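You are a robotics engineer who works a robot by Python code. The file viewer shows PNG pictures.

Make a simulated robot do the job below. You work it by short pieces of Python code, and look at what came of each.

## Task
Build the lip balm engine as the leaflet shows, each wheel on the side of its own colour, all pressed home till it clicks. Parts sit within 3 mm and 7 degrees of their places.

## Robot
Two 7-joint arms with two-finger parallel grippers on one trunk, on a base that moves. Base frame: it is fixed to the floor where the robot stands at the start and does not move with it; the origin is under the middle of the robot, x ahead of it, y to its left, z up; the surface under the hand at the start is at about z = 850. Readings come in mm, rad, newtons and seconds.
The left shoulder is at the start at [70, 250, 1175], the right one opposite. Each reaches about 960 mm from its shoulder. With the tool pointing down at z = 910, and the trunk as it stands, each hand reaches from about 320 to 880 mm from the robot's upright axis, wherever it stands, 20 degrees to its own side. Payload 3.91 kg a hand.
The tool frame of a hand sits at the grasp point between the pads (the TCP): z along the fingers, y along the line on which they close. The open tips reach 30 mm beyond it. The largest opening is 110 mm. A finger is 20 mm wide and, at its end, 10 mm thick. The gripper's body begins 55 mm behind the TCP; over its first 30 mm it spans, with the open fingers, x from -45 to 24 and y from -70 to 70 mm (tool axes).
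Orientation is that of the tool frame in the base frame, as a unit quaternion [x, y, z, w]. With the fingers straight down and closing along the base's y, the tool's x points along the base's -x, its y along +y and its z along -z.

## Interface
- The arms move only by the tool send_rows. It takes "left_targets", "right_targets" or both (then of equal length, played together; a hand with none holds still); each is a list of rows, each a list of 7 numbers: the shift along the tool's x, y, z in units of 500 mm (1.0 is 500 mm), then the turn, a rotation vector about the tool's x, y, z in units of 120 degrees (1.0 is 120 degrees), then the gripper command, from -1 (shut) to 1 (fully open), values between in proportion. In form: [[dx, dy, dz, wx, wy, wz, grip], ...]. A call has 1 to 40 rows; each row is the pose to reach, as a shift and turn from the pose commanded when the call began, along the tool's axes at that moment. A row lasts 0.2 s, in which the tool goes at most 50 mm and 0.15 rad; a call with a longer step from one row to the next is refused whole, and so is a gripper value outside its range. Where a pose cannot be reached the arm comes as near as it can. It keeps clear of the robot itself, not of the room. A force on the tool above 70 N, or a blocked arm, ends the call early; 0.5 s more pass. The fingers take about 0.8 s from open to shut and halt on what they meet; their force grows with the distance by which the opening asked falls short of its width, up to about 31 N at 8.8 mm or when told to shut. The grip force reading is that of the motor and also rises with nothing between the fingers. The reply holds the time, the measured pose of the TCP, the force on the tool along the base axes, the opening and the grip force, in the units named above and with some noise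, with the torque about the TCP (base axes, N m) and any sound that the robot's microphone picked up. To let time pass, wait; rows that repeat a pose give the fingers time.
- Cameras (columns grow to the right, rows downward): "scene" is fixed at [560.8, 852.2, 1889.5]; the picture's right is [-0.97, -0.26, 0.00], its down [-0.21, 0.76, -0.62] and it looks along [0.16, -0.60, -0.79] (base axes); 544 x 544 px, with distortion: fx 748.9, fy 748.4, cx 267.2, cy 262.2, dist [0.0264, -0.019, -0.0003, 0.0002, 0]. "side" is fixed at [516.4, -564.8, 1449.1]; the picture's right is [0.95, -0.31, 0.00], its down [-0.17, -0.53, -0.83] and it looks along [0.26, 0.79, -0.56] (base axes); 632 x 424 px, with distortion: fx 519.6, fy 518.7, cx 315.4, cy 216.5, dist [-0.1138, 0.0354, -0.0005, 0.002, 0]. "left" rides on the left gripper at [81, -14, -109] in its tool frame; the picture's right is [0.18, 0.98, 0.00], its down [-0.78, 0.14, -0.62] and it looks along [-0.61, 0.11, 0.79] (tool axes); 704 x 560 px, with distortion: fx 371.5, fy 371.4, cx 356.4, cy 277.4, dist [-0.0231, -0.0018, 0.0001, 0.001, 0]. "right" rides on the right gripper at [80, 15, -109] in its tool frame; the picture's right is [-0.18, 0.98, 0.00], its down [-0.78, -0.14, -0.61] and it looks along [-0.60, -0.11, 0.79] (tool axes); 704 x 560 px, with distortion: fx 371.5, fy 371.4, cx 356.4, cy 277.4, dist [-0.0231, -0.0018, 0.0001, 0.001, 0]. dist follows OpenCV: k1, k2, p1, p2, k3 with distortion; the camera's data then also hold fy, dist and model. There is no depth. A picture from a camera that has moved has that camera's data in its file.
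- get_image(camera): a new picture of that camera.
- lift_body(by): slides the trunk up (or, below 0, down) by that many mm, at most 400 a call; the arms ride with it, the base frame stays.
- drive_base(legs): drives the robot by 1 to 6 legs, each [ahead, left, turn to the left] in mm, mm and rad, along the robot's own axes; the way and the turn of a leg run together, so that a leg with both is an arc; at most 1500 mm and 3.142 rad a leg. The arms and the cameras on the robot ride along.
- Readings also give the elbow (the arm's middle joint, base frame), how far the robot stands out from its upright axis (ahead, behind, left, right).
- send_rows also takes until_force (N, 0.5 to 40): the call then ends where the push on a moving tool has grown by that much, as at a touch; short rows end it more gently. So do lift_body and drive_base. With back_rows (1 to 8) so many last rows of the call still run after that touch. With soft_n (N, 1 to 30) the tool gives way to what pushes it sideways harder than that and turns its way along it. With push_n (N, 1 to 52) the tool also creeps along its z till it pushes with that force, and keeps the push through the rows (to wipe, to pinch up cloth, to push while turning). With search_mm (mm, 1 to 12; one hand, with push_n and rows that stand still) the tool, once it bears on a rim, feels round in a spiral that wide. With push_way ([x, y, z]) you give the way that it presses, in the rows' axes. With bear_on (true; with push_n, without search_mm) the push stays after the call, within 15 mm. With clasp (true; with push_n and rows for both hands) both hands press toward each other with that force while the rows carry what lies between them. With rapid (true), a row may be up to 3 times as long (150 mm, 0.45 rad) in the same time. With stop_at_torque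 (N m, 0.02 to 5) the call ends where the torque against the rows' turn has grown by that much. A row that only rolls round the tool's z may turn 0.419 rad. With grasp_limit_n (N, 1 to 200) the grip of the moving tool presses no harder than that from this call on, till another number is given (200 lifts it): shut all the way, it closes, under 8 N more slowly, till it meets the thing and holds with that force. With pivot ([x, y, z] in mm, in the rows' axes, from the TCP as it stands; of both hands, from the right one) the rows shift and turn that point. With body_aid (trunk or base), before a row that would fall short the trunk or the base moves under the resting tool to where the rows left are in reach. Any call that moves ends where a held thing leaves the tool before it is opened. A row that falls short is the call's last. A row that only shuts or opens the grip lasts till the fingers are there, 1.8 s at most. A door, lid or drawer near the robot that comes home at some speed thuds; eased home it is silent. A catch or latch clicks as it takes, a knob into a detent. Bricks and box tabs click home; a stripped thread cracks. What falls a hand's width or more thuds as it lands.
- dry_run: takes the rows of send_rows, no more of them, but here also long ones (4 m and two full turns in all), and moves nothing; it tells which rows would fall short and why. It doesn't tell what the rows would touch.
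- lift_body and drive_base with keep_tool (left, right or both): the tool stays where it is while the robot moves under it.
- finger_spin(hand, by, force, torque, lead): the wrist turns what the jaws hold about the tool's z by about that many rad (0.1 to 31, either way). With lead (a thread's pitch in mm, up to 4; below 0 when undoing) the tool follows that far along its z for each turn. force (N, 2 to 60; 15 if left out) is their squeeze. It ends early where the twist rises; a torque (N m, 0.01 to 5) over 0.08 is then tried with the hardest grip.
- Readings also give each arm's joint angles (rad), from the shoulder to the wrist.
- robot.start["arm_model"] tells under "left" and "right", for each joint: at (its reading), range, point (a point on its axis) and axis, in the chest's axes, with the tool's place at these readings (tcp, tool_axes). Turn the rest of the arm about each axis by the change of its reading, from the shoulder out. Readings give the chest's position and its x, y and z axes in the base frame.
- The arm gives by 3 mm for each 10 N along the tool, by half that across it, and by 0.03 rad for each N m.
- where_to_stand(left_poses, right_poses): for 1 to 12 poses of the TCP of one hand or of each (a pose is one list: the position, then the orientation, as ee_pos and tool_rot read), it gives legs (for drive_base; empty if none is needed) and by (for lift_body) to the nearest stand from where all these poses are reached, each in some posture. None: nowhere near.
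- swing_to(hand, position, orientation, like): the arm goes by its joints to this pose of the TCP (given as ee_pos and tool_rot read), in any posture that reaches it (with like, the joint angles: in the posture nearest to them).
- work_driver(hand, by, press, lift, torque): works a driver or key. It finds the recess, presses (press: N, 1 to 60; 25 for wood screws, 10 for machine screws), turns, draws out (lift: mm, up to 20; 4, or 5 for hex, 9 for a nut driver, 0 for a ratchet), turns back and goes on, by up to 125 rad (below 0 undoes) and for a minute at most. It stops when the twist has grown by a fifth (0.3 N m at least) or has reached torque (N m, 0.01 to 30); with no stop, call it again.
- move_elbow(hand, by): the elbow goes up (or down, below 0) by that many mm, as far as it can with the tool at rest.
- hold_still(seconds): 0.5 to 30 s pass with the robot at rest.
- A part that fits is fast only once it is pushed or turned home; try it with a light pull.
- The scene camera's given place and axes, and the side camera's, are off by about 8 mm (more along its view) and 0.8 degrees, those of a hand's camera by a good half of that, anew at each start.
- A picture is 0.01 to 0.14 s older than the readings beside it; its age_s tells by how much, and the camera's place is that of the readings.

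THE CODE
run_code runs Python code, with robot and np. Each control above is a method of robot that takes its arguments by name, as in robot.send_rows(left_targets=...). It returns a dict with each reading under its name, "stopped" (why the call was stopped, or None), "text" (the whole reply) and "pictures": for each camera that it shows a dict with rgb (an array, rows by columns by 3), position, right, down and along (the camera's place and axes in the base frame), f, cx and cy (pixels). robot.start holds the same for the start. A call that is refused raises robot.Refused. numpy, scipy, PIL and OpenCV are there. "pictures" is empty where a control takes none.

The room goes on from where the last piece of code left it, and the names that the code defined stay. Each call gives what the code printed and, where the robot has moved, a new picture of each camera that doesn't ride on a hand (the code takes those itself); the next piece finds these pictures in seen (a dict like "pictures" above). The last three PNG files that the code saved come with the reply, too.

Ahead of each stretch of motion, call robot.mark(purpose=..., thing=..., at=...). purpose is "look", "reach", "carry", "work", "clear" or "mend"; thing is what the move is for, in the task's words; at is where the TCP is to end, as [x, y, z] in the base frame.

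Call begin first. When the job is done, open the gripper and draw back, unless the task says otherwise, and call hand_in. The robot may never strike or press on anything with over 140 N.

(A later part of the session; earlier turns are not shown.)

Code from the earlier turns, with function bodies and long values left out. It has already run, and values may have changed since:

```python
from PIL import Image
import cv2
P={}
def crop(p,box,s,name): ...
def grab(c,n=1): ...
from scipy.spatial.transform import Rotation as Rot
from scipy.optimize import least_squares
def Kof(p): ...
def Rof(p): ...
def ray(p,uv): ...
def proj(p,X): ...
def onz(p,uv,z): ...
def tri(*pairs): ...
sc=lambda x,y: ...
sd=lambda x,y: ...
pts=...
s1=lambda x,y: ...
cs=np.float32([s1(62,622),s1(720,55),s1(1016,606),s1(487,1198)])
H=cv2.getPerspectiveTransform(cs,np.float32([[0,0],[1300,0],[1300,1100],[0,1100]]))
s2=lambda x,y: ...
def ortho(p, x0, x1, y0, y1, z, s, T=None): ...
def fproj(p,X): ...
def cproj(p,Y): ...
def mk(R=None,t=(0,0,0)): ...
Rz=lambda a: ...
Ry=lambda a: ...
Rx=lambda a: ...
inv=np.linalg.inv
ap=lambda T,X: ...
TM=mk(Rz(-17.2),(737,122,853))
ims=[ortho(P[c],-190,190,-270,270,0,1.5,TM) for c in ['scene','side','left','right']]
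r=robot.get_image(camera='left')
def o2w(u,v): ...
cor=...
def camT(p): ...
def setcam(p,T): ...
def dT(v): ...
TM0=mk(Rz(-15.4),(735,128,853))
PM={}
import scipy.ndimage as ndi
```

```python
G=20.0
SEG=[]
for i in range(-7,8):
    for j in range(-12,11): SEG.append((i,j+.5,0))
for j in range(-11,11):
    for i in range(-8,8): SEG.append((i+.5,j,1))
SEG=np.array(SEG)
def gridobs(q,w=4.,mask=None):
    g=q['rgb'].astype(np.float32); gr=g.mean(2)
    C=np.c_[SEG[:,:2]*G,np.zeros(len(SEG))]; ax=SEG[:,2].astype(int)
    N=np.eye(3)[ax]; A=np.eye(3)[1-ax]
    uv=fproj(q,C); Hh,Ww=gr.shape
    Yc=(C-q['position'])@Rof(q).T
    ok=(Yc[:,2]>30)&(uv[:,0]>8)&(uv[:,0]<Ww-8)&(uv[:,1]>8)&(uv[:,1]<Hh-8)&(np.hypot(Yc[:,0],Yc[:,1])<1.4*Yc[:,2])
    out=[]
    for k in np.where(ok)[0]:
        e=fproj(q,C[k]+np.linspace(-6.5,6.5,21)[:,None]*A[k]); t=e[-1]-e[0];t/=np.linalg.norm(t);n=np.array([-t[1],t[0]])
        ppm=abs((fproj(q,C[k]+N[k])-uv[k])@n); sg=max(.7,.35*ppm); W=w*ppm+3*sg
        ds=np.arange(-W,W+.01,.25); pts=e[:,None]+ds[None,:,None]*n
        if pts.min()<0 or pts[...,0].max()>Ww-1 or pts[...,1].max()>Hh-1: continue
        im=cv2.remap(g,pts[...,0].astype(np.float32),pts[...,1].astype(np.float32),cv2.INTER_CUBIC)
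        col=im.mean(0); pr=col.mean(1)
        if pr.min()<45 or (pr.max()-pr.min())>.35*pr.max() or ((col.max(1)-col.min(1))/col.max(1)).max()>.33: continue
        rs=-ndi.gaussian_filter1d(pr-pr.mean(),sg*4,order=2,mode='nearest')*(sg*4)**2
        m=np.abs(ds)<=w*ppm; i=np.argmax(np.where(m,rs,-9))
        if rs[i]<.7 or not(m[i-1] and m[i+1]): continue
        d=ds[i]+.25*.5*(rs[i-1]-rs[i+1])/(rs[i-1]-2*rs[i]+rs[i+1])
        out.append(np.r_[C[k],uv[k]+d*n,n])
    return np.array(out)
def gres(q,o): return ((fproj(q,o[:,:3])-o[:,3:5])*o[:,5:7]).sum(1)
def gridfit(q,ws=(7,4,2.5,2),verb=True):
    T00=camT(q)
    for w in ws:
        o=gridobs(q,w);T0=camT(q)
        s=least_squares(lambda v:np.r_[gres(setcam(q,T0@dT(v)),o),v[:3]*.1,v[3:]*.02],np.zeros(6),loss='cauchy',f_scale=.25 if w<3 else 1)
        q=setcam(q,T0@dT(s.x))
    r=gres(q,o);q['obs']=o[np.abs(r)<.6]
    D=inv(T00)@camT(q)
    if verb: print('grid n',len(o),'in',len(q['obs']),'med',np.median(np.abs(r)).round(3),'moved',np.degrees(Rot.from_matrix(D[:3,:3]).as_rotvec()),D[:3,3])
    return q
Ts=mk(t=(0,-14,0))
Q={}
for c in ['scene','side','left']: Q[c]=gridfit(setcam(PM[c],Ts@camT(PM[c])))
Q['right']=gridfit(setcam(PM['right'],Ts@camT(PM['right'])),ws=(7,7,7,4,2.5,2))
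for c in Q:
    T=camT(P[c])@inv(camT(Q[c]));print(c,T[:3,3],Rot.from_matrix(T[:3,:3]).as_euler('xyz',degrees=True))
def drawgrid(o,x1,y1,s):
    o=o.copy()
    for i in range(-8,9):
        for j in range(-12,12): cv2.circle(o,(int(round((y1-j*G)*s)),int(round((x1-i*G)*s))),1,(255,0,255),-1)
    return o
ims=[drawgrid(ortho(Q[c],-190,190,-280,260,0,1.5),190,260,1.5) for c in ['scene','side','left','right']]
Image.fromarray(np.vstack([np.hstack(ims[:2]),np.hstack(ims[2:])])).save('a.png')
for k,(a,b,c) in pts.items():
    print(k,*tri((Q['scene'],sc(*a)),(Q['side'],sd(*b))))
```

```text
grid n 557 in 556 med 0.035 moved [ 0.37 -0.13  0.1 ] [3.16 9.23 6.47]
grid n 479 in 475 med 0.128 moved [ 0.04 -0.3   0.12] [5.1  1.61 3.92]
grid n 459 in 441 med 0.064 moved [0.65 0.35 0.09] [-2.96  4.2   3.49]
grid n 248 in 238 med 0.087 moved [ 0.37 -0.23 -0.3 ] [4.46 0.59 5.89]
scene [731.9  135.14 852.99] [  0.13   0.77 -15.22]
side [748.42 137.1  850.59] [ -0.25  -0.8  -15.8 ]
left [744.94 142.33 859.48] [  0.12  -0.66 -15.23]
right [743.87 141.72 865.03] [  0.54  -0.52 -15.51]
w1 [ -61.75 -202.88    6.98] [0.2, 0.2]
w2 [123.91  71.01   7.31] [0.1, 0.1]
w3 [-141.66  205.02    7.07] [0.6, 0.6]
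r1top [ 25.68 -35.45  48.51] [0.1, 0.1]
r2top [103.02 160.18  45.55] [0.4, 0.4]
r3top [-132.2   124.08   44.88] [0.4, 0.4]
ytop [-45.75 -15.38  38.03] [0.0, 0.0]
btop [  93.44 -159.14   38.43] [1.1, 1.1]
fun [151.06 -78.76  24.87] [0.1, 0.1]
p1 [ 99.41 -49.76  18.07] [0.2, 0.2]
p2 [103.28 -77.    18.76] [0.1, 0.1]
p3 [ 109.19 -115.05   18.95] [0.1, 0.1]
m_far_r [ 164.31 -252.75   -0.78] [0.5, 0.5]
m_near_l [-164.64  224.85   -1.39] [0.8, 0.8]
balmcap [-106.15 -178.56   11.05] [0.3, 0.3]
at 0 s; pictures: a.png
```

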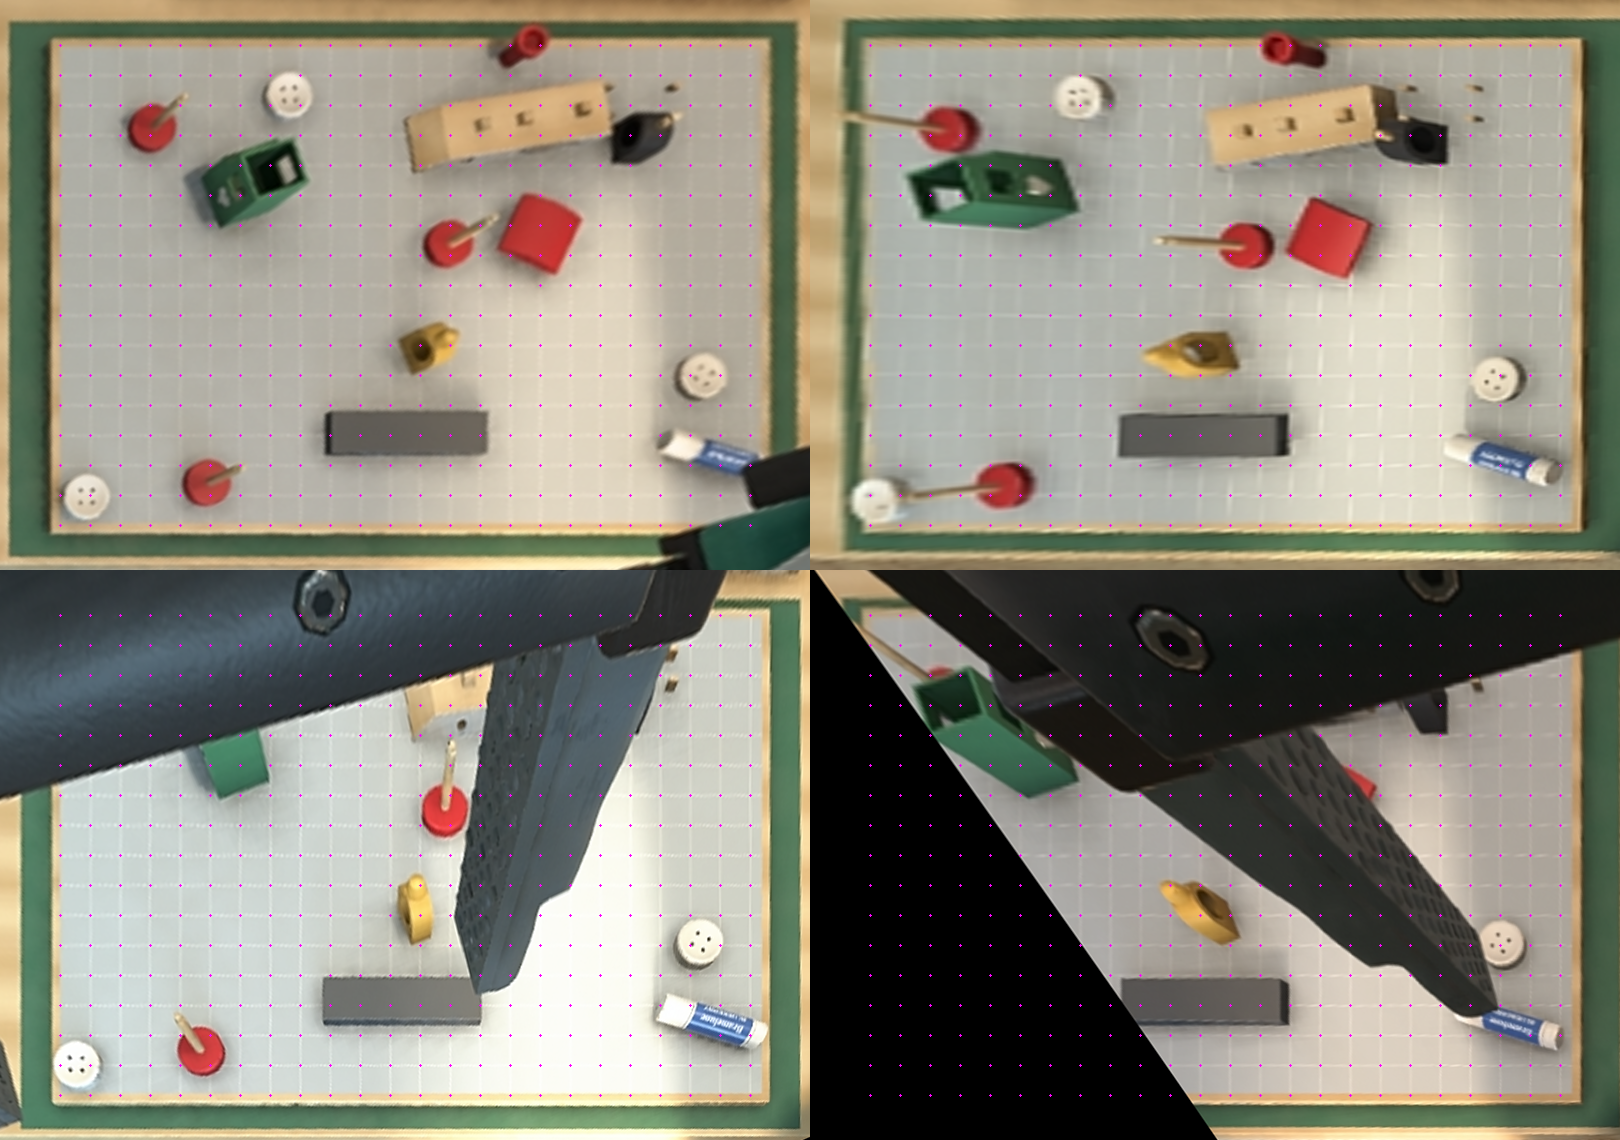

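```python
for c in ['left','right']:
    for i in range(3):
        p=robot.get_image(camera=c)['pictures'][c];print(c,p['position'],p['along']*100)
AM=robot.start['arm_model']
def fk(h,q,links=False):
    m=AM[h];T=np.eye(4);L=[]
    for i in range(7):
        a=np.array(m['axis'][i]);a/=np.linalg.norm(a);pt=np.array(m['point'][i])
        L.append(ap(T,pt))
        R=Rot.from_rotvec(a*(q[i]-m['at'][i])).as_matrix();T=T@mk(R,pt-R@pt)
    T=T@mk(np.array(m['tool_axes']).T,m['tcp'])
    return (T,np.array(L)) if links else T
def ik(h,T,q0):
    lo,hi=np.array(AM[h]['range']).T;q0=np.clip(q0,lo+1e-3,hi-1e-3)
    def f(q):
        D=inv(T)@fk(h,q);return np.r_[D[:3,3],Rot.from_matrix(D[:3,:3]).as_rotvec()*300,(q-q0)*3]
    s=least_squares(f,q0,bounds=(lo,hi));return s.x,np.linalg.norm(s.fun[:6])
RD=np.diag([-1.,1,-1])
def tool(psi,t,tilt=0): return mk(Rz(psi)@RD@Ry(tilt),t)
def interp(A,B,s):
    r=Rot.from_matrix(A[:3,:3].T@B[:3,:3]).as_rotvec()
    return mk(A[:3,:3]@Rot.from_rotvec(r*s).as_matrix(),A[:3,3]*(1-s)+B[:3,3]*s)
def simpath(h,Ts_,chest,q=None):
    q=np.array(AM[h]['at']) if q is None else q
    for name,T in Ts_:
        A=chest@fk(h,q)
        for s in np.linspace(0,1,6)[1:]: q,e=ik(h,inv(chest)@interp(A,T,s),q)
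        print(h,name,q,round(e,1),'elbow',ap(chest,fk(h,q,True)[1][3]).round())
    return q
for cx,dz in [(-600,0),(-600,80)]:
    chest=mk(t=(cx,-10,1174-858+dz));print(cx,dz)
    simpath('right',[('chassis',tool(-81.5,(97,-40,32))),('ho',mk(Rx(45)@Rz(-180)@RD,(-30,-20,190))),('w1',tool(-90,(-62,-203,31))),('blk',tool(-90,(93,-159,40))),('fun',tool(0,(151,-79,40))),('bar',tool(-90,(-100,-14,60)))],chest)
    simpath('left',[('ho',mk(Rx(-45)@RD,(-84,0,180))),('r1',tool(0,(26,-35,45))),('r2',tool(0,(103,160,45))),('r3',tool(0,(-132,124,45))),('w3',tool(0,(-142,205,31))),('bar',tool(90,(-100,-14,60)))],chest)
crop(P['scene'],(215,190,315,290),10,'a.png')
crop(P['side'],(310,185,430,345),8,'b.png')
```

```text
left [ 435.6  226.7 1253.4] [ 60.52  10.96 -78.85]
left [ 435.6  226.7 1253.4] [ 60.52  10.96 -78.85]
left [ 435.6  226.7 1253.4] [ 60.52  10.96 -78.85]
right [ 400.8 -127.7 1225.3] [ 60.64 -10.89 -78.77]
right [ 400.8 -127.7 1225.3] [ 60.64 -10.89 -78.77]
right [ 400.8 -127.7 1225.3] [ 60.64 -10.89 -78.77]
-600 0
right chassis [ 1.31  0.19 -1.37  1.11 -1.86  1.59 -0.83] 0.0 elbow [-150. -316.  220.]
right ho [ 1.1   0.5  -0.92  1.78 -1.56  1.33  1.11] 0.0 elbow [-208. -438.  166.]
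right w1 [ 1.13  0.75 -1.27  1.89 -1.87  1.66 -0.5 ] 0.0 elbow [-254. -519.  193.]
right blk [ 1.26  0.43 -1.28  1.28 -1.88  1.64 -0.77] 0.0 elbow [-179. -411.  211.]
right fun [ 1.37  0.16 -1.39  0.88 -1.82  1.55 -2.44] 0.0 elbow [-144. -304.  241.]
right bar [ 1.16  0.32 -1.27  1.82 -1.92  1.81 -0.17] 0.0 elbow [-178. -367.  167.]
left ho [ 1.11  0.59 -1.01  1.96  1.58 -1.23  1.22] 0.0 elbow [-223.  448.  175.]
left r1 [ 1.32  0.18 -1.42  1.34  1.31 -1.62  1.13] 0.0 elbow [-149.  292.  224.]
left r2 [ 1.34  0.47 -1.39  1.25  1.35 -1.58  0.77] 0.0 elbow [-178.  402.  236.]
left r3 [ 1.23  0.69 -1.41  2.07  1.32 -1.64  1.35] 0.0 elbow [-232.  480.  213.]
left w3 [ 1.19  0.91 -1.41  2.14  1.3  -1.58  1.21] 0.0 elbow [-291.  544.  224.]
left bar [ 1.18  0.3  -1.3   1.81  1.24 -1.79  2.99] 0.0 elbow [-174.  341.  175.]
-600 80
right chassis [ 1.21  0.16 -1.39  1.02 -1.94  1.49 -0.87] 0.0 elbow [-160. -304.  260.]
right ho [ 0.94  0.49 -0.91  1.76 -1.66  1.28  1.01] 0.0 elbow [-235. -435.  196.]
right w1 [ 1.02  0.73 -1.32  1.81 -1.99  1.55 -0.53] 0.0 elbow [-266. -512.  238.]
right blk [ 1.16  0.4  -1.3   1.21 -1.95  1.53 -0.81] 0.0 elbow [-188. -400.  253.]
right fun [ 1.27  0.12 -1.42  0.77 -1.86  1.44 -2.49] 0.0 elbow [-151. -287.  283.]
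right bar [ 1.01  0.31 -1.29  1.76 -2.08  1.74 -0.24] 0.0 elbow [-204. -366.  196.]
left ho [ 0.98  0.61 -1.07  1.94  1.49 -1.14  1.12] 0.0 elbow [-247.  453.  218.]
left r1 [ 1.21  0.16 -1.45  1.27  1.22 -1.52  1.09] 0.0 elbow [-161.  284.  260.]
left r2 [ 1.23  0.44 -1.4   1.18  1.28 -1.47  0.73] 0.0 elbow [-184.  391.  277.]
left r3 [ 1.09  0.68 -1.46  2.    1.16 -1.55  1.31] 0.0 elbow [-246.  476.  251.]
left w3 [ 1.06  0.89 -1.46  2.06  1.15 -1.47  1.18] 0.0 elbow [-299.  537.  268.]
left bar [ 0.99  0.29 -1.27  1.75  1.04 -1.76  2.9 ] 0.0 elbow [-205.  336.  190.]
at 0 s; pictures: a.png, b.png
```

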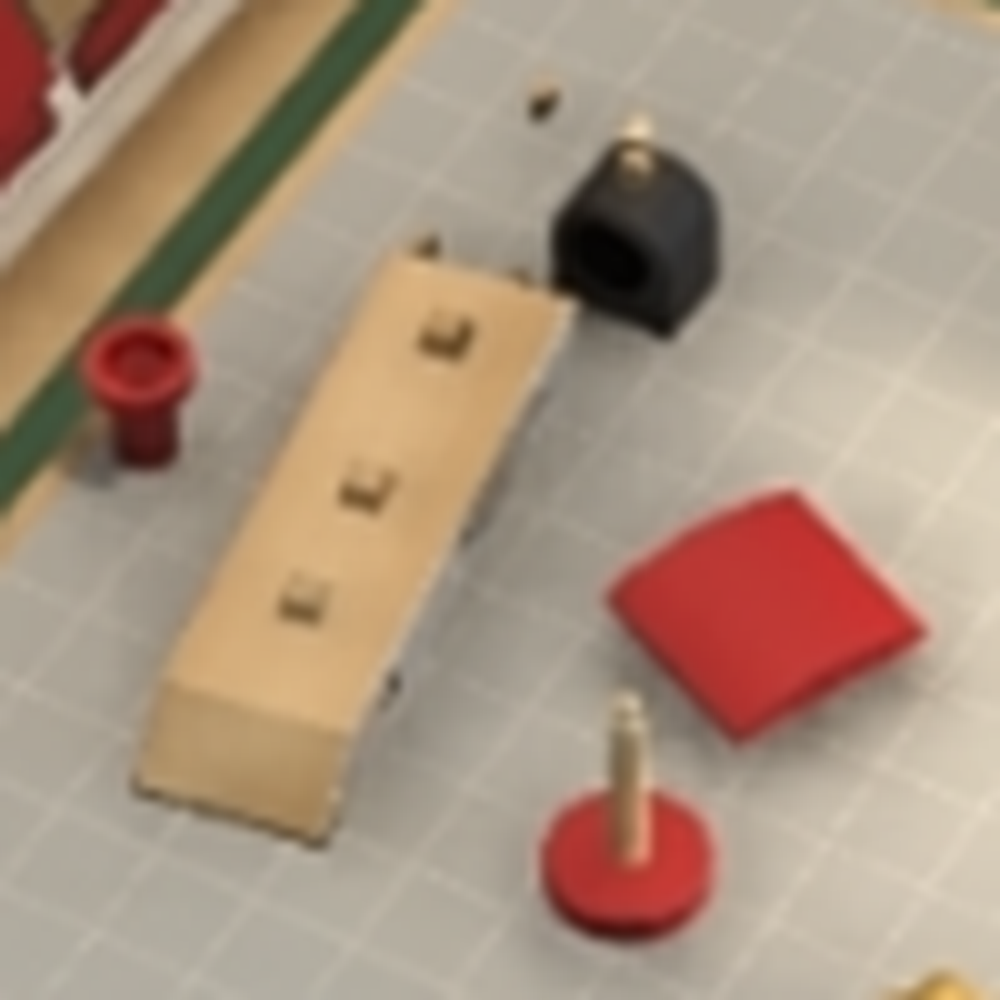

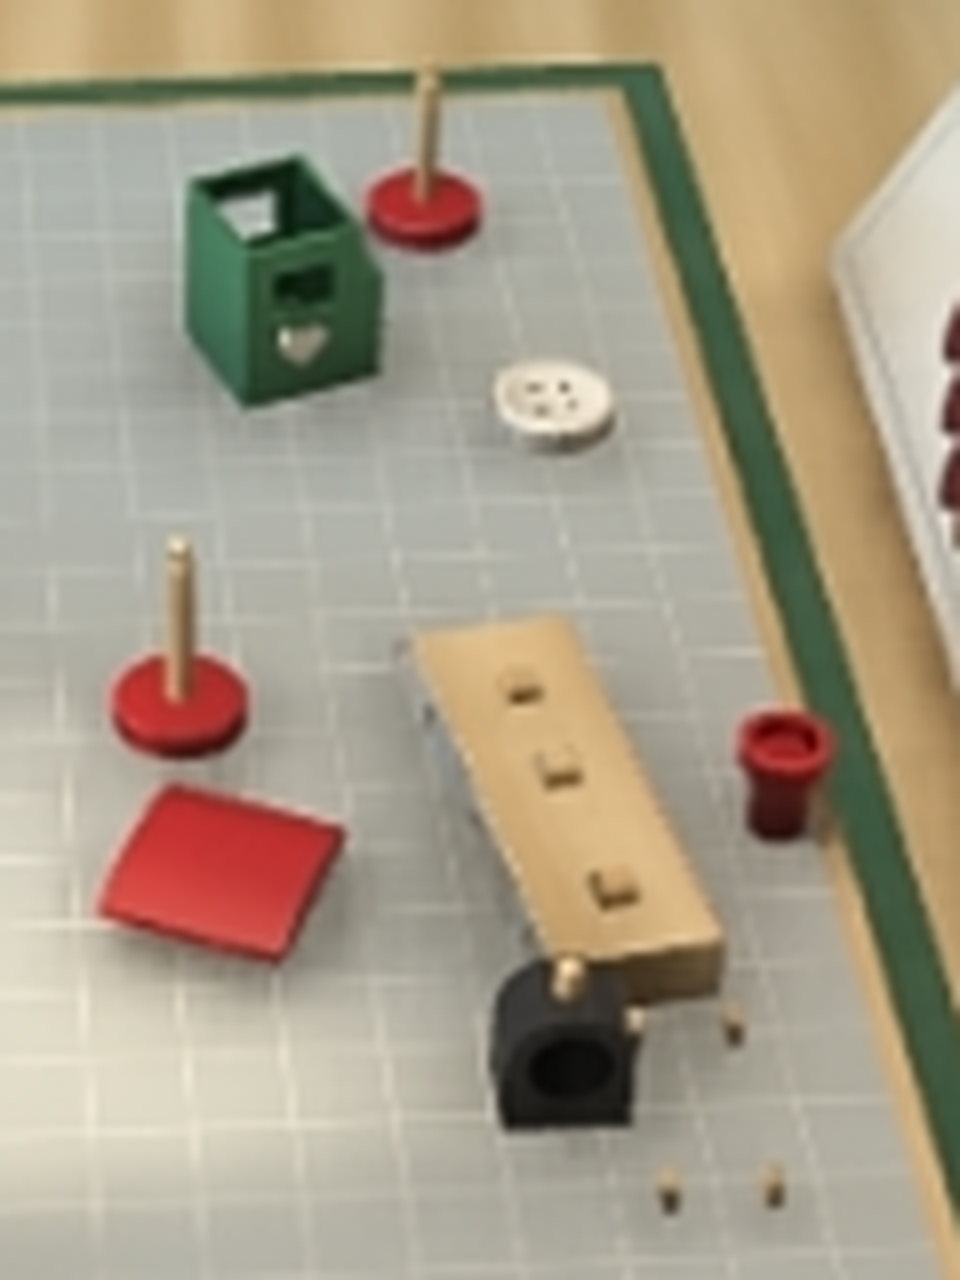

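```python
BM=mk(Rz(-15.35),(744,141,858))   # mat frame in base frame
print('wall',ap(inv(BM),onz(P['side'],[(200,166),(280,163),(370,160)],0)))
print('table edge',onz(Q['side'],[(233,183),(200,380)],-8))
print('base rim',onz(P['scene'],[(467,470),(480,435),(475,530)],100))
tgt=ap(BM,[-585,0,0])[:2]-np.array(robot.start['robot x, y, heading'][:2]);th=np.radians(-15.35)+.001
V=np.array([[np.sin(th),-(1-np.cos(th))],[1-np.cos(th),np.sin(th)]])/th
leg=list(np.linalg.solve(V,tgt))+[th];print(leg)
S=robot.start
LOG=[dict(h=h,S=S,p=P[h],q=Q[h],base=0) for h in ['left','right']]
wall=ap(inv(BM),onz(P['side'],[(280,163)],0))[0]
if wall[1]>800:
    robot.mark(purpose='reach',thing='chassis',at=[float(v) for v in ap(BM,[-105,-147,260])])
    S=robot.drive_base(legs=[[float(v) for v in leg]]);print(S['text'])
```

```text
wall [[-581.67 1977.69 -858.  ]
 [-109.54 1988.68 -858.  ]
 [ 427.42 2000.72 -858.  ]]
table edge [[-182.15  316.67   -8.  ]
 [-179.55 -252.41   -8.  ]]
base rim [[ 276.05    0.73  100.  ]
 [ 253.3  -102.48  100.  ]
 [ 243.2   144.86  100.  ]]
[np.float64(140.93621355737127), np.float64(315.0829768034271), np.float64(-0.26690804018112957)]
t: 2.7
left_ee_pos: [746.3, 390.3, 1143.0]
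left_tool_rot: [0.135, 0.991, -0.001, -0.002]
left_ft_force: [0.5, -0.4, 0.1]
left_wrist_torque: [-0.01, 0.0, 0.02]
left_width: 109.9
left_grasp_force: 0.1
left_joint angles: [1.538, 0.834, -1.08, 1.937, 1.724, -2.011, 1.131]
left_elbow: [664.2, 716.9, 1174.2]
right_ee_pos: [607.8, 29.3, 1117.0]
right_tool_rot: [0.135, 0.991, -0.001, -0.001]
right_ft_force: [0.8, 0.1, 0.2]
right_wrist_torque: [-0.02, 0.0, 0.01]
right_width: 110.1
right_grasp_force: 0.0
right_joint angles: [1.545, 0.656, -1.157, 2.032, -1.408, 1.936, -1.74]
right_elbow: [438.1, -273.2, 1175.8]
trunk travel left (down, up): [-610.0, 330.0]
robot x, y, heading: [186.7, 295.8, -0.267]
stands out: [570.0, 290.0, 618.0, 558.0]
chest position: [188.5, 293.4, 1174.7]
chest axes: [[0.9635, -0.2675, -0.0042], [0.2675, 0.9636, -0.0009], [0.0043, -0.0003, 1.0]]
at 3 s; pictures: scene, side
```

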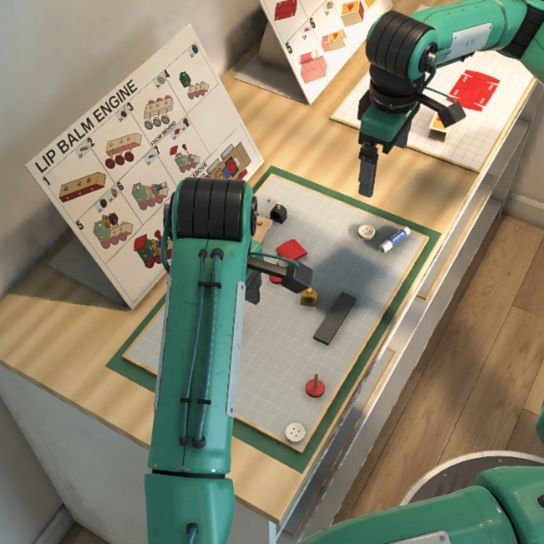

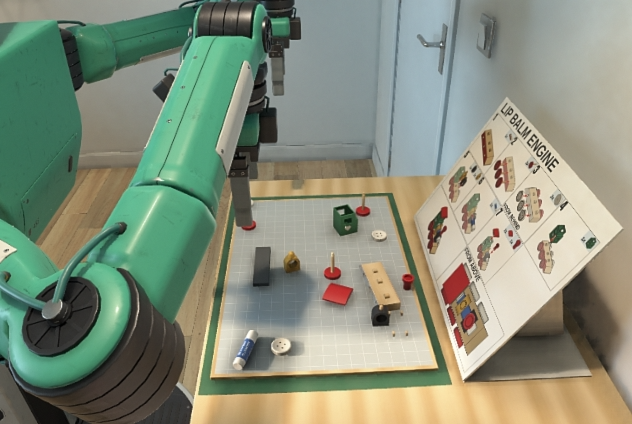

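```python
def eeT(S,h): return mk(Rot.from_quat(S[h+'_tool_rot']).as_matrix(),S[h+'_ee_pos'])
def pT(T): return np.r_[T[:3,3],Rot.from_matrix(T[:3,:3]).as_euler('xyz',degrees=True)]
def vT(T): return np.r_[np.degrees(Rot.from_matrix(T[:3,:3]).as_rotvec()),T[:3,3]]
CE={h:inv(camT(P[h]))@BM@camT(Q[h]) for h in ['left','right']}  # given camera -> true camera
def look(h,n=3,save=None,fit=True,ws=(6,3,2)):
    p=grab(h,n);q=setcam(p,inv(BM)@camT(p)@CE[h]);q['T0']=camT(q)
    if fit:
        try: q=gridfit(q,ws)
        except Exception as e: print('no grid',e)
    LOG.append(dict(h=h,S=S,p=p,q=q,base=1));q['i']=len(LOG)-1
    print(h,'LOG',len(LOG)-1,'cam in ee',pT(inv(eeT(S,h))@camT(p)))
    if save: Image.fromarray(p['rgb']).resize((1408,1120),Image.LANCZOS).crop((0,0,1408,820)).save(save)
    return q
for h in CE: print(h,vT(CE[h]),pT(inv(eeT(robot.start,h))@camT(P[h])))
ql=look('left',5,'a.png');qr=look('right',5,'b.png')
```

```text
left [ 0.64  0.07  0.21 -1.77  4.14  0.48] [  79.7   -14.1  -110.7   -37.96   -0.03   79.69]
right [ 0.57 -0.29 -0.43  1.66  2.87  4.  ] [  79.5    16.38 -107.73  -38.01    0.1   100.17]
grid n 334 in 328 med 0.078 moved [-0.05 -0.01 -0.09] [1.31 1.99 0.55]
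left LOG 2 cam in ee [  82.51  -15.18 -109.36  -37.98    0.13   79.75]
grid n 470 in 458 med 0.071 moved [-0.18  0.09 -0.1 ] [ 1.88 -0.34  0.98]
right LOG 3 cam in ee [  79.67   15.05 -109.3   -37.88    0.07  100.28]
at 3 s; pictures: a.png, b.png
```

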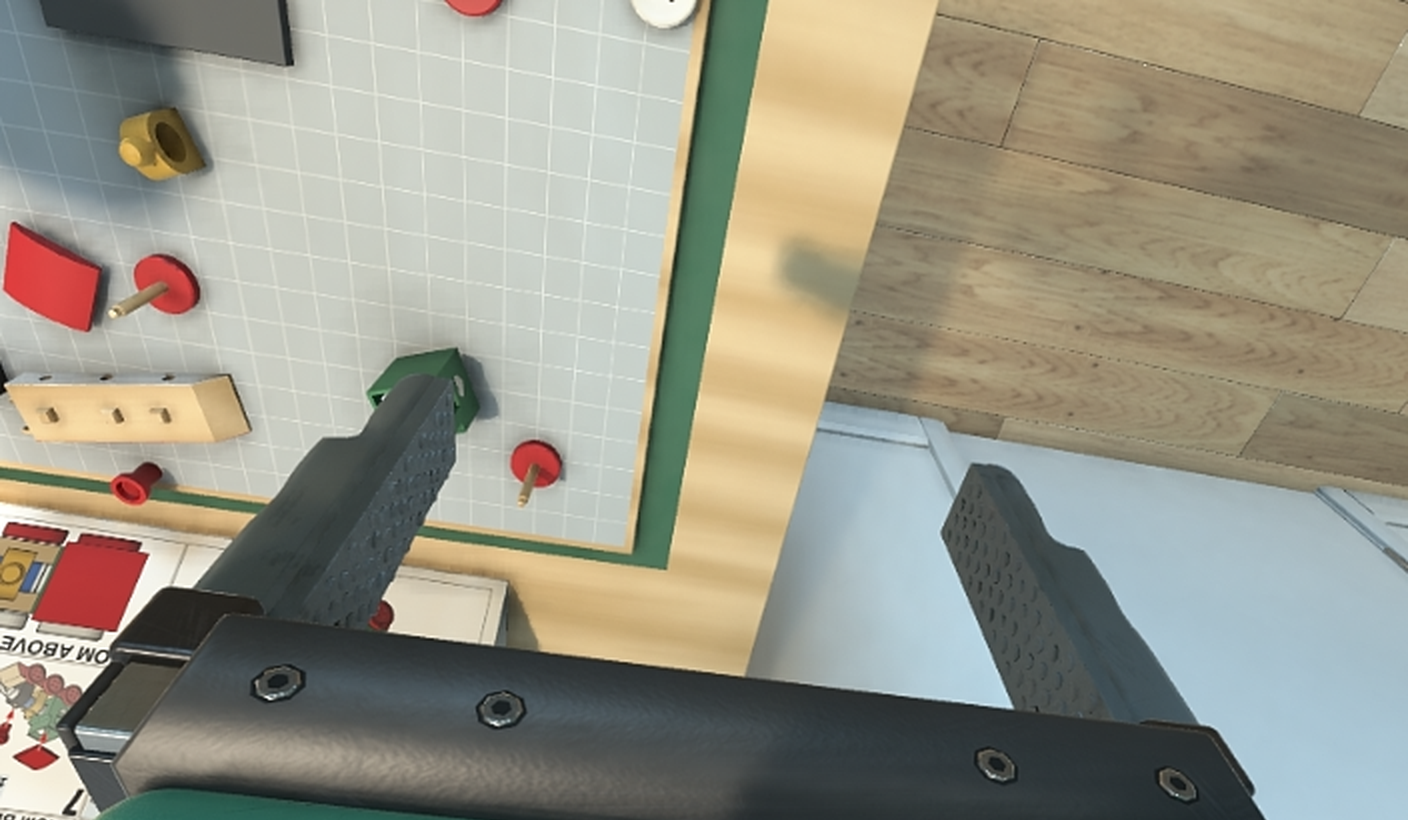

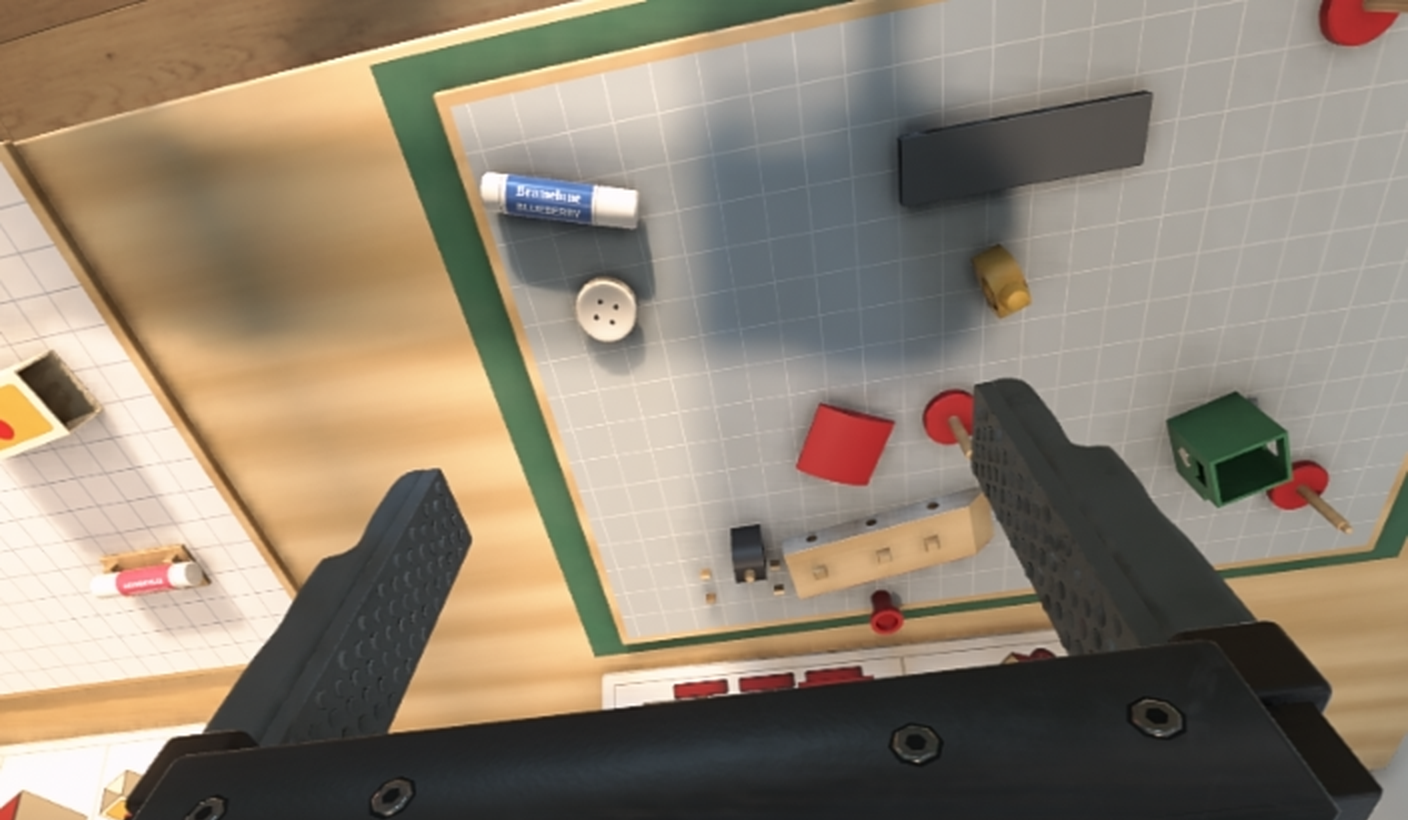

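```python
def zoom(q,c,r,s,marks=None,lines=None):
    x0,y0=int(round(c[0]-r)),int(round(c[1]-r));n=int(2*r*s)
    M=np.array([[s,0,-x0*s],[0,s,-y0*s]],float)
    im=cv2.warpAffine(q['rgb'],M,(n,n),flags=cv2.INTER_CUBIC)
    if lines is not None:
        for L in lines: cv2.polylines(im,[np.clip((np.array(L)-[x0,y0])*s*16,-1e6,1e6).astype(np.int32)],False,(0,255,255),1,cv2.LINE_AA,4)
    if marks is not None:
        for m in marks: cv2.drawMarker(im,tuple(int(v) for v in np.clip((np.array(m)-[x0,y0])*s,-1e5,1e5).round()),(255,0,255),cv2.MARKER_CROSS,9,1)
    return im
def sv(ims,name,cols=None):
    if isinstance(ims,list):
        cols=cols or len(ims);ims=ims+[np.zeros_like(ims[0])]*(-len(ims)%cols)
        ims=np.vstack([np.hstack(ims[i:i+cols]) for i in range(0,len(ims),cols)])
    Image.fromarray(ims).save(name)
def gam(q,g=.55): r=dict(q);r['rgb']=(255*(q['rgb']/255.)**g).astype(np.uint8);return r
XN={'left':mk(Rot.from_euler('xyz',[-37.97,.05,79.72],degrees=True).as_matrix(),(81,-14.3,-109.3)),'right':mk(Rot.from_euler('xyz',[-37.95,.08,100.22],degrees=True).as_matrix(),(79.8,15.3,-108.8))}
ims=[]
for h,q,cs in [('left',ql,[(200,250),(510,300)]),('right',qr,[(190,300),(530,260)])]:
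    qt=setcam(q,XN[h]@CE[h])
    L=[fproj(qt,np.array([[10,s*55,-40],[10,s*55,30],[-10,s*55,30],[-10,s*55,-40.]])) for s in(-1,1)]
    ims+=[zoom(gam(q),c,80,4.5,lines=L) for c in cs]
sv(ims,'a.png',2)
```

```text
at 3 s; pictures: a.png
```

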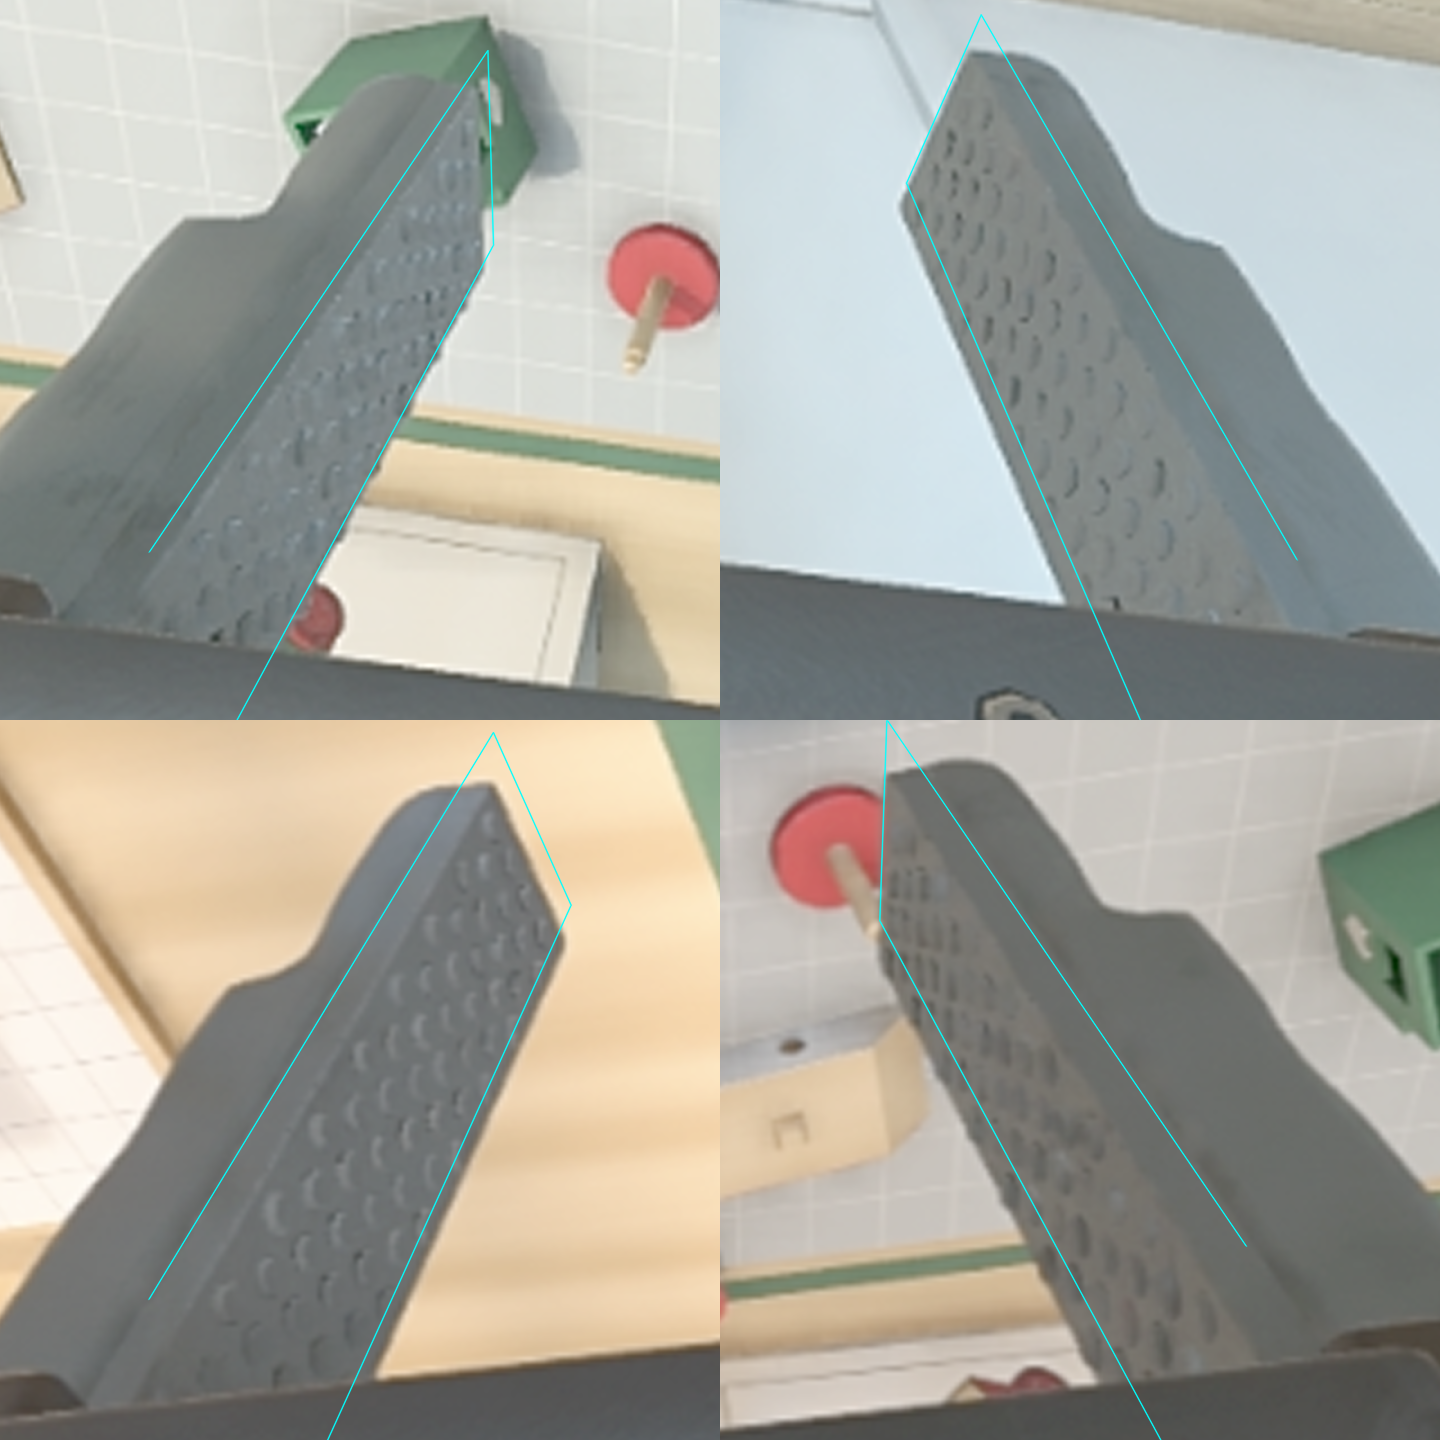

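```python
t_=lambda o,x,y:np.array(o)+np.array([x%720,y%720])/4.5
FING={'left':[((1,-1),t_((120,170),472,84)),((-1,-1),t_((120,170),485,262)),((1,1),t_((430,220),968,52)),((-1,1),t_((430,220),900,206))],
'right':[((1,-1),t_((110,220),493,783)),((-1,-1),t_((110,220),567,943)),((1,1),t_((450,180),886,773)),((-1,1),t_((450,180),880,950))]}
def calib(verb=True):
    global BM,CE,XT,GS
    def un(v): return mk(Rz(v[3]),v[:3]),{'left':dT(v[4:10]),'right':dT(v[10:16])},{'left':mk(t=v[16:19])@XN['left'],'right':mk(t=v[19:22])@XN['right']},v[22],1+v[23]/100
    use=[L for L in LOG if 'obs' in L['q'] and len(L['q']['obs'])>25 and not L.get('skip')]
    def f(v):
        B,C,X,hw,g=un(v);r=[]
        for L in use:
            Tq=camT(L['q']).copy();d=Tq[2,3]*1.1;Tq[:3,3]*=g
            D=inv(B@Tq)@camT(L['p'])@C[L['h']];e=vT(D)
            r+=[e[:3]/.12,(ap(D,[0,-.3*d,d])-[0,-.3*d,d])/(.5 if L['base'] else 1.5)]
        for h in FING:
            qt=setcam(P[h],X[h]@C[h])
            for (a,b),uv in FING[h]: r.append((fproj(qt,np.array([a*hw,b*55,30.]))-uv)/.6)
        r+=[v[4:7]/.4,v[7:10]/4,v[10:13]/.4,v[13:16]/4,v[16:22]/.5,[(hw-10)/1,v[23]/1]]
        return np.concatenate(r)
    s=least_squares(f,np.r_[744,141,858,-15.35,np.zeros(18),10,0],loss='soft_l1',f_scale=2)
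    BM,CE,X,hw,GS=un(s.x);XT={h:X[h]@CE[h] for h in X}
    print('BM',s.x[:4],'CE',s.x[4:10],s.x[10:16],'dX',s.x[16:22],'hw',hw,'scale',GS)
    if verb:
        for i,L in enumerate(use): print(L['h'],s.fun[6*i:6*i+6])
        print('fing',s.fun[6*len(use):6*len(use)+16])
calib()
h2=lambda x,y:((x+.5)/2-.5,(y+.5)/2-.5)
for k,a,b in [('hole r',(45,378),(811,539)),('hole m',(107,378),(871,522)),('hole f',(168,378),(933,506)),('rear top w',(6,385),(784,556)),('rear top r',(36,440),(801,598)),('wedge top w',(190,384),(968,504)),('wedge top r',(211,443),(977,551)),('peg3',(46,417),(820,574)),('peg2',(113,417),(884,557)),('peg1',(160,417),(933,544))]:
    print(k,*tri((ql,h2(*a)),(qr,h2(*b))))
sv([zoom(ql,(65,190),70,6),zoom(qr,(435,265),70,6)],'a.png')
```

```text
BM [739.59 141.34 856.4  -15.37] CE [ 0.61  0.04  0.08 -0.72  1.34  0.54] [ 0.46 -0.23 -0.35  1.73 -1.49  4.37] dX [-0.12  0.12  0.12  0.05 -0.19 -0.06] hw 9.21864080325167 scale 0.9980167659550697
left [-0.27 -0.17 -1.11 -0.22  1.21  0.33]
right [-0.88  0.62  0.56  0.3   0.61  0.78]
left [ 0.14 -0.05 -0.33  0.29 -0.32  0.23]
right [ 0.64 -0.1   1.4  -0.57 -0.11 -0.5 ]
fing [ 1.33  0.83 -1.35  0.71  0.13 -0.74 -0.11 -0.9   0.13 -0.19 -0.53 -1.44  0.18 -0.09 -0.05  1.94]
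hole r [  91.86 -117.81    6.98] [0.1, 0.1]
hole m [ 85.98 -81.89   6.63] [0.1, 0.1]
hole f [ 79.87 -46.21   7.54] [0.0, 0.0]
rear top w [  95.45 -134.99   14.99] [0.2, 0.2]
rear top r [ 128.5  -128.52   16.9 ] [0.1, 0.1]
wedge top w [ 76.34 -28.67  15.96] [0.4, 0.4]
wedge top r [110.42 -23.15  18.33] [1.4, 1.4]
peg3 [ 110.12 -115.32   18.74] [0.1, 0.1]
peg2 [104.3  -76.95  17.84] [0.0, 0.0]
peg1 [ 98.8  -48.76  19.03] [0.2, 0.2]
at 3 s; pictures: a.png
```

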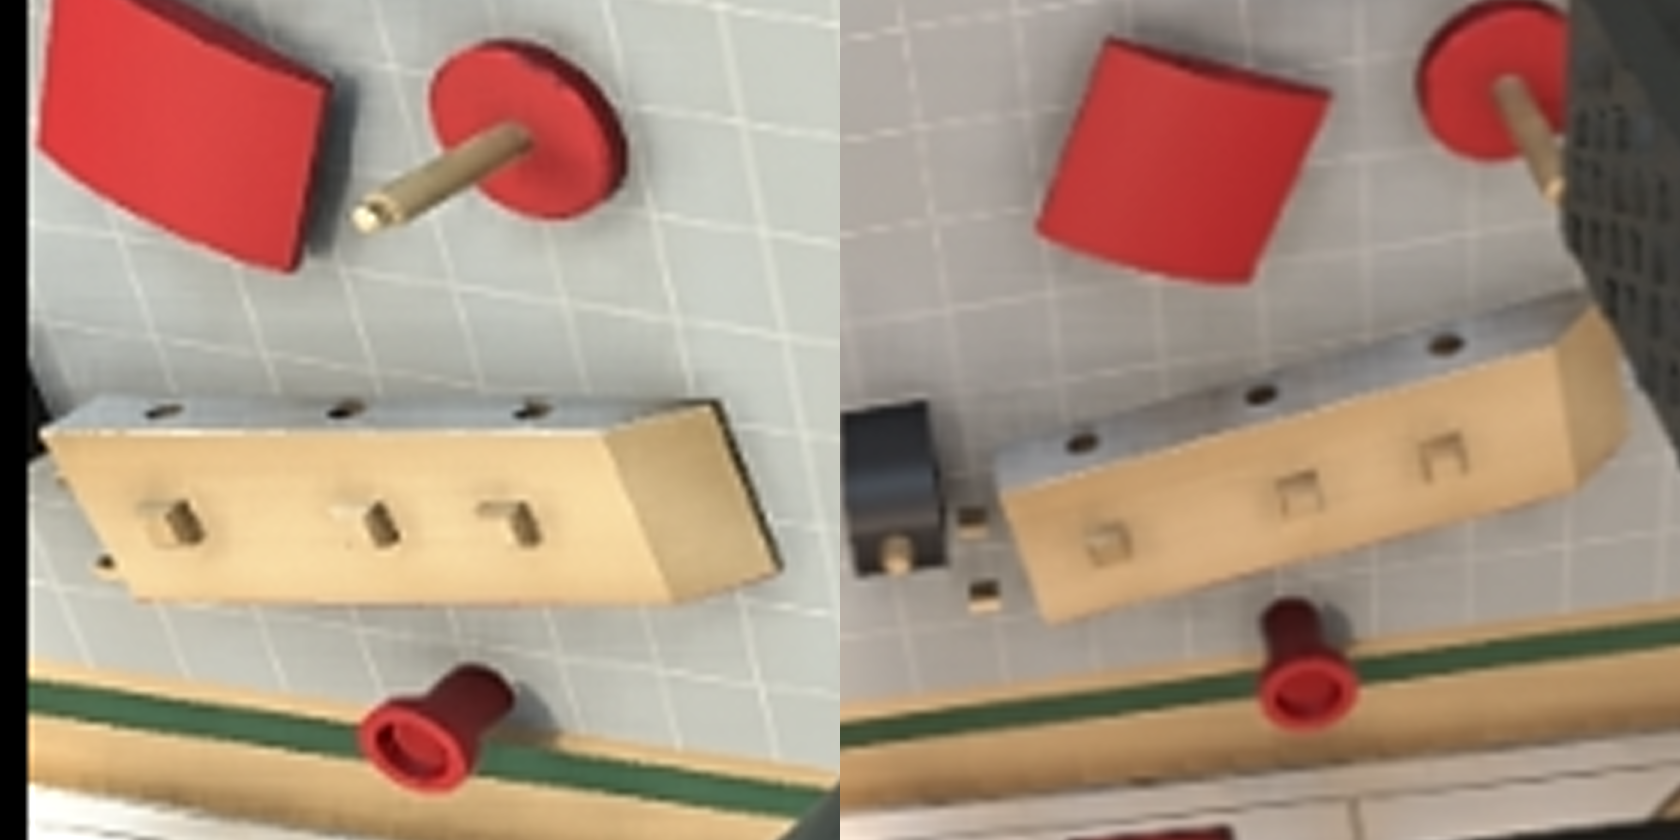

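```python
GR={'left':110.,'right':110.}
COR={'left':np.eye(4),'right':np.eye(4)}
def fkT(h,p=None):
    p=p or robot.get_image(camera=h)['pictures'][h]
    return inv(BM)@camT(p)@CE[h]@inv(XT[h])
def visT(h,q): return camT(q)@inv(XT[h])
def tip(psi,t,tilt=0): return tool(psi,t,tilt)@mk(t=(0,0,-30))   # pose from the fingertip's place
def up(T,dz,dx=0,dy=0): return mk(t=(dx,dy,dz))@T
def back(T,d): return T@mk(t=(0,0,-d))
def row(T0,T,w):
    D=inv(T0)@T
    return [float(v) for v in np.r_[D[:3,3]/500,Rot.from_matrix(D[:3,:3]).as_rotvec()/np.radians(120),np.clip(w/55-1,-1,1)]]
def dense(T0,way,v,wv,rnd):
    Ws=[T0]+list(way);D=[T0]
    def cost(A,B): return max(np.linalg.norm(A[:3,3]-B[:3,3])/v,Rot.from_matrix(A[:3,:3].T@B[:3,:3]).magnitude()/wv,1e-6)
    prev=T0
    for i in range(1,len(Ws)):
        if i<len(Ws)-1 and rnd>0:
            a=interp(Ws[i],Ws[i-1],min(.45,rnd/max(np.linalg.norm(Ws[i][:3,3]-Ws[i-1][:3,3]),1e-6)));b=interp(Ws[i],Ws[i+1],min(.45,rnd/max(np.linalg.norm(Ws[i][:3,3]-Ws[i+1][:3,3]),1e-6)))
            D+=[interp(prev,a,s) for s in np.linspace(0,1,11)[1:]]
            D+=[interp(interp(a,Ws[i],s),interp(Ws[i],b,s),s) for s in np.linspace(0,1,11)[1:]];prev=b
        else:
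            D+=[interp(prev,Ws[i],s) for s in np.linspace(0,1,11)[1:]];prev=Ws[i]
    c=np.r_[0,np.cumsum([cost(a,b) for a,b in zip(D,D[1:])])]
    return D,c
def sample(D,c,n):
    sp=np.minimum(1,np.minimum((np.arange(n)+1)/2.5,(n-np.arange(n))/3.));u=np.cumsum(sp)/sp.sum()*c[-1];out=[]
    for x in u:
        i=min(np.searchsorted(c,x),len(c)-1);out.append(interp(D[i-1],D[i],min(1,(x-c[i-1])/(c[i]-c[i-1]))))
    return out
def plan(ways,grip={},v=38,wv=.125,rnd=30,T0={},nmin=2,gspan=(0,1)):
    T0={h:(T0[h] if h in T0 else fkT(h)) for h in ways};DD={h:dense(T0[h],ways[h],v,wv,rnd) for h in ways}
    n=max(nmin,int(np.ceil(max(d[1][-1] for d in DD.values())+1.8)));assert n<=40,n
    kw={}
    for h in ways:
        g=GR[h]+(grip.get(h,GR[h])-GR[h])*np.clip(((np.arange(n)+1)/n-gspan[0])/(gspan[1]-gspan[0]),0,1)
        g=np.where(np.abs(g-grip.get(h,GR[h]))<4,grip.get(h,GR[h]),g)
        kw[h+'_targets']=[row(T0[h],T,w) for T,w in zip(sample(*DD[h],n),g)]
    return kw
def rep(hs):
    print('t',S['t'],'stopped:',S['stopped'],*[l for l in S['text'].split('\n') if not l.startswith(('t:','left_','right_','trunk','robot x','stands','chest'))])
    for h in hs: print(' ',h,'tip',ap(fkT(h),[0,0,30]),'F',np.array(S[h+'_ft_force'])@BM[:3,:3],'M',np.array(S[h+'_wrist_torque'])@BM[:3,:3],'w',S[h+'_width'],'gf',S[h+'_grasp_force'],'q',np.array(S[h+'_joint angles']))
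def send(kw,**o):
    global S
    S=robot.send_rows(**kw,**o)
    for k in kw: GR[k[:-8]]=(kw[k][-1][6]+1)*55
    rep([k[:-8] for k in kw]);return S
def mark(purpose,thing,T): robot.mark(purpose=purpose,thing=thing,at=[round(float(v),1) for v in (BM@T)[:3,3]])
E0=mk(Rz(99.5),(103.2,-79,0))
EH=mk(Rx(45),(0,0,115))
GB=mk(Rx(-90)@RD,(-17,-14,8))@mk(t=(0,0,-30))
for tilt in (0,-15):
    GA=tip(180,(36,0,3 if tilt==0 else 4.5),tilt)
    kw=plan({'right':[up(E0@GA,70),EH@GA],'left':[back(EH@GB,70),EH@GB]},{'right':35,'left':16},v=45,wv=.145)
    print(tilt,len(kw['left_targets']),robot.dry_run(**kw)['text'])
```

```text
0 25 every row is in reach
-15 25 every row is in reach
at 3 s; pictures: scene, side
```

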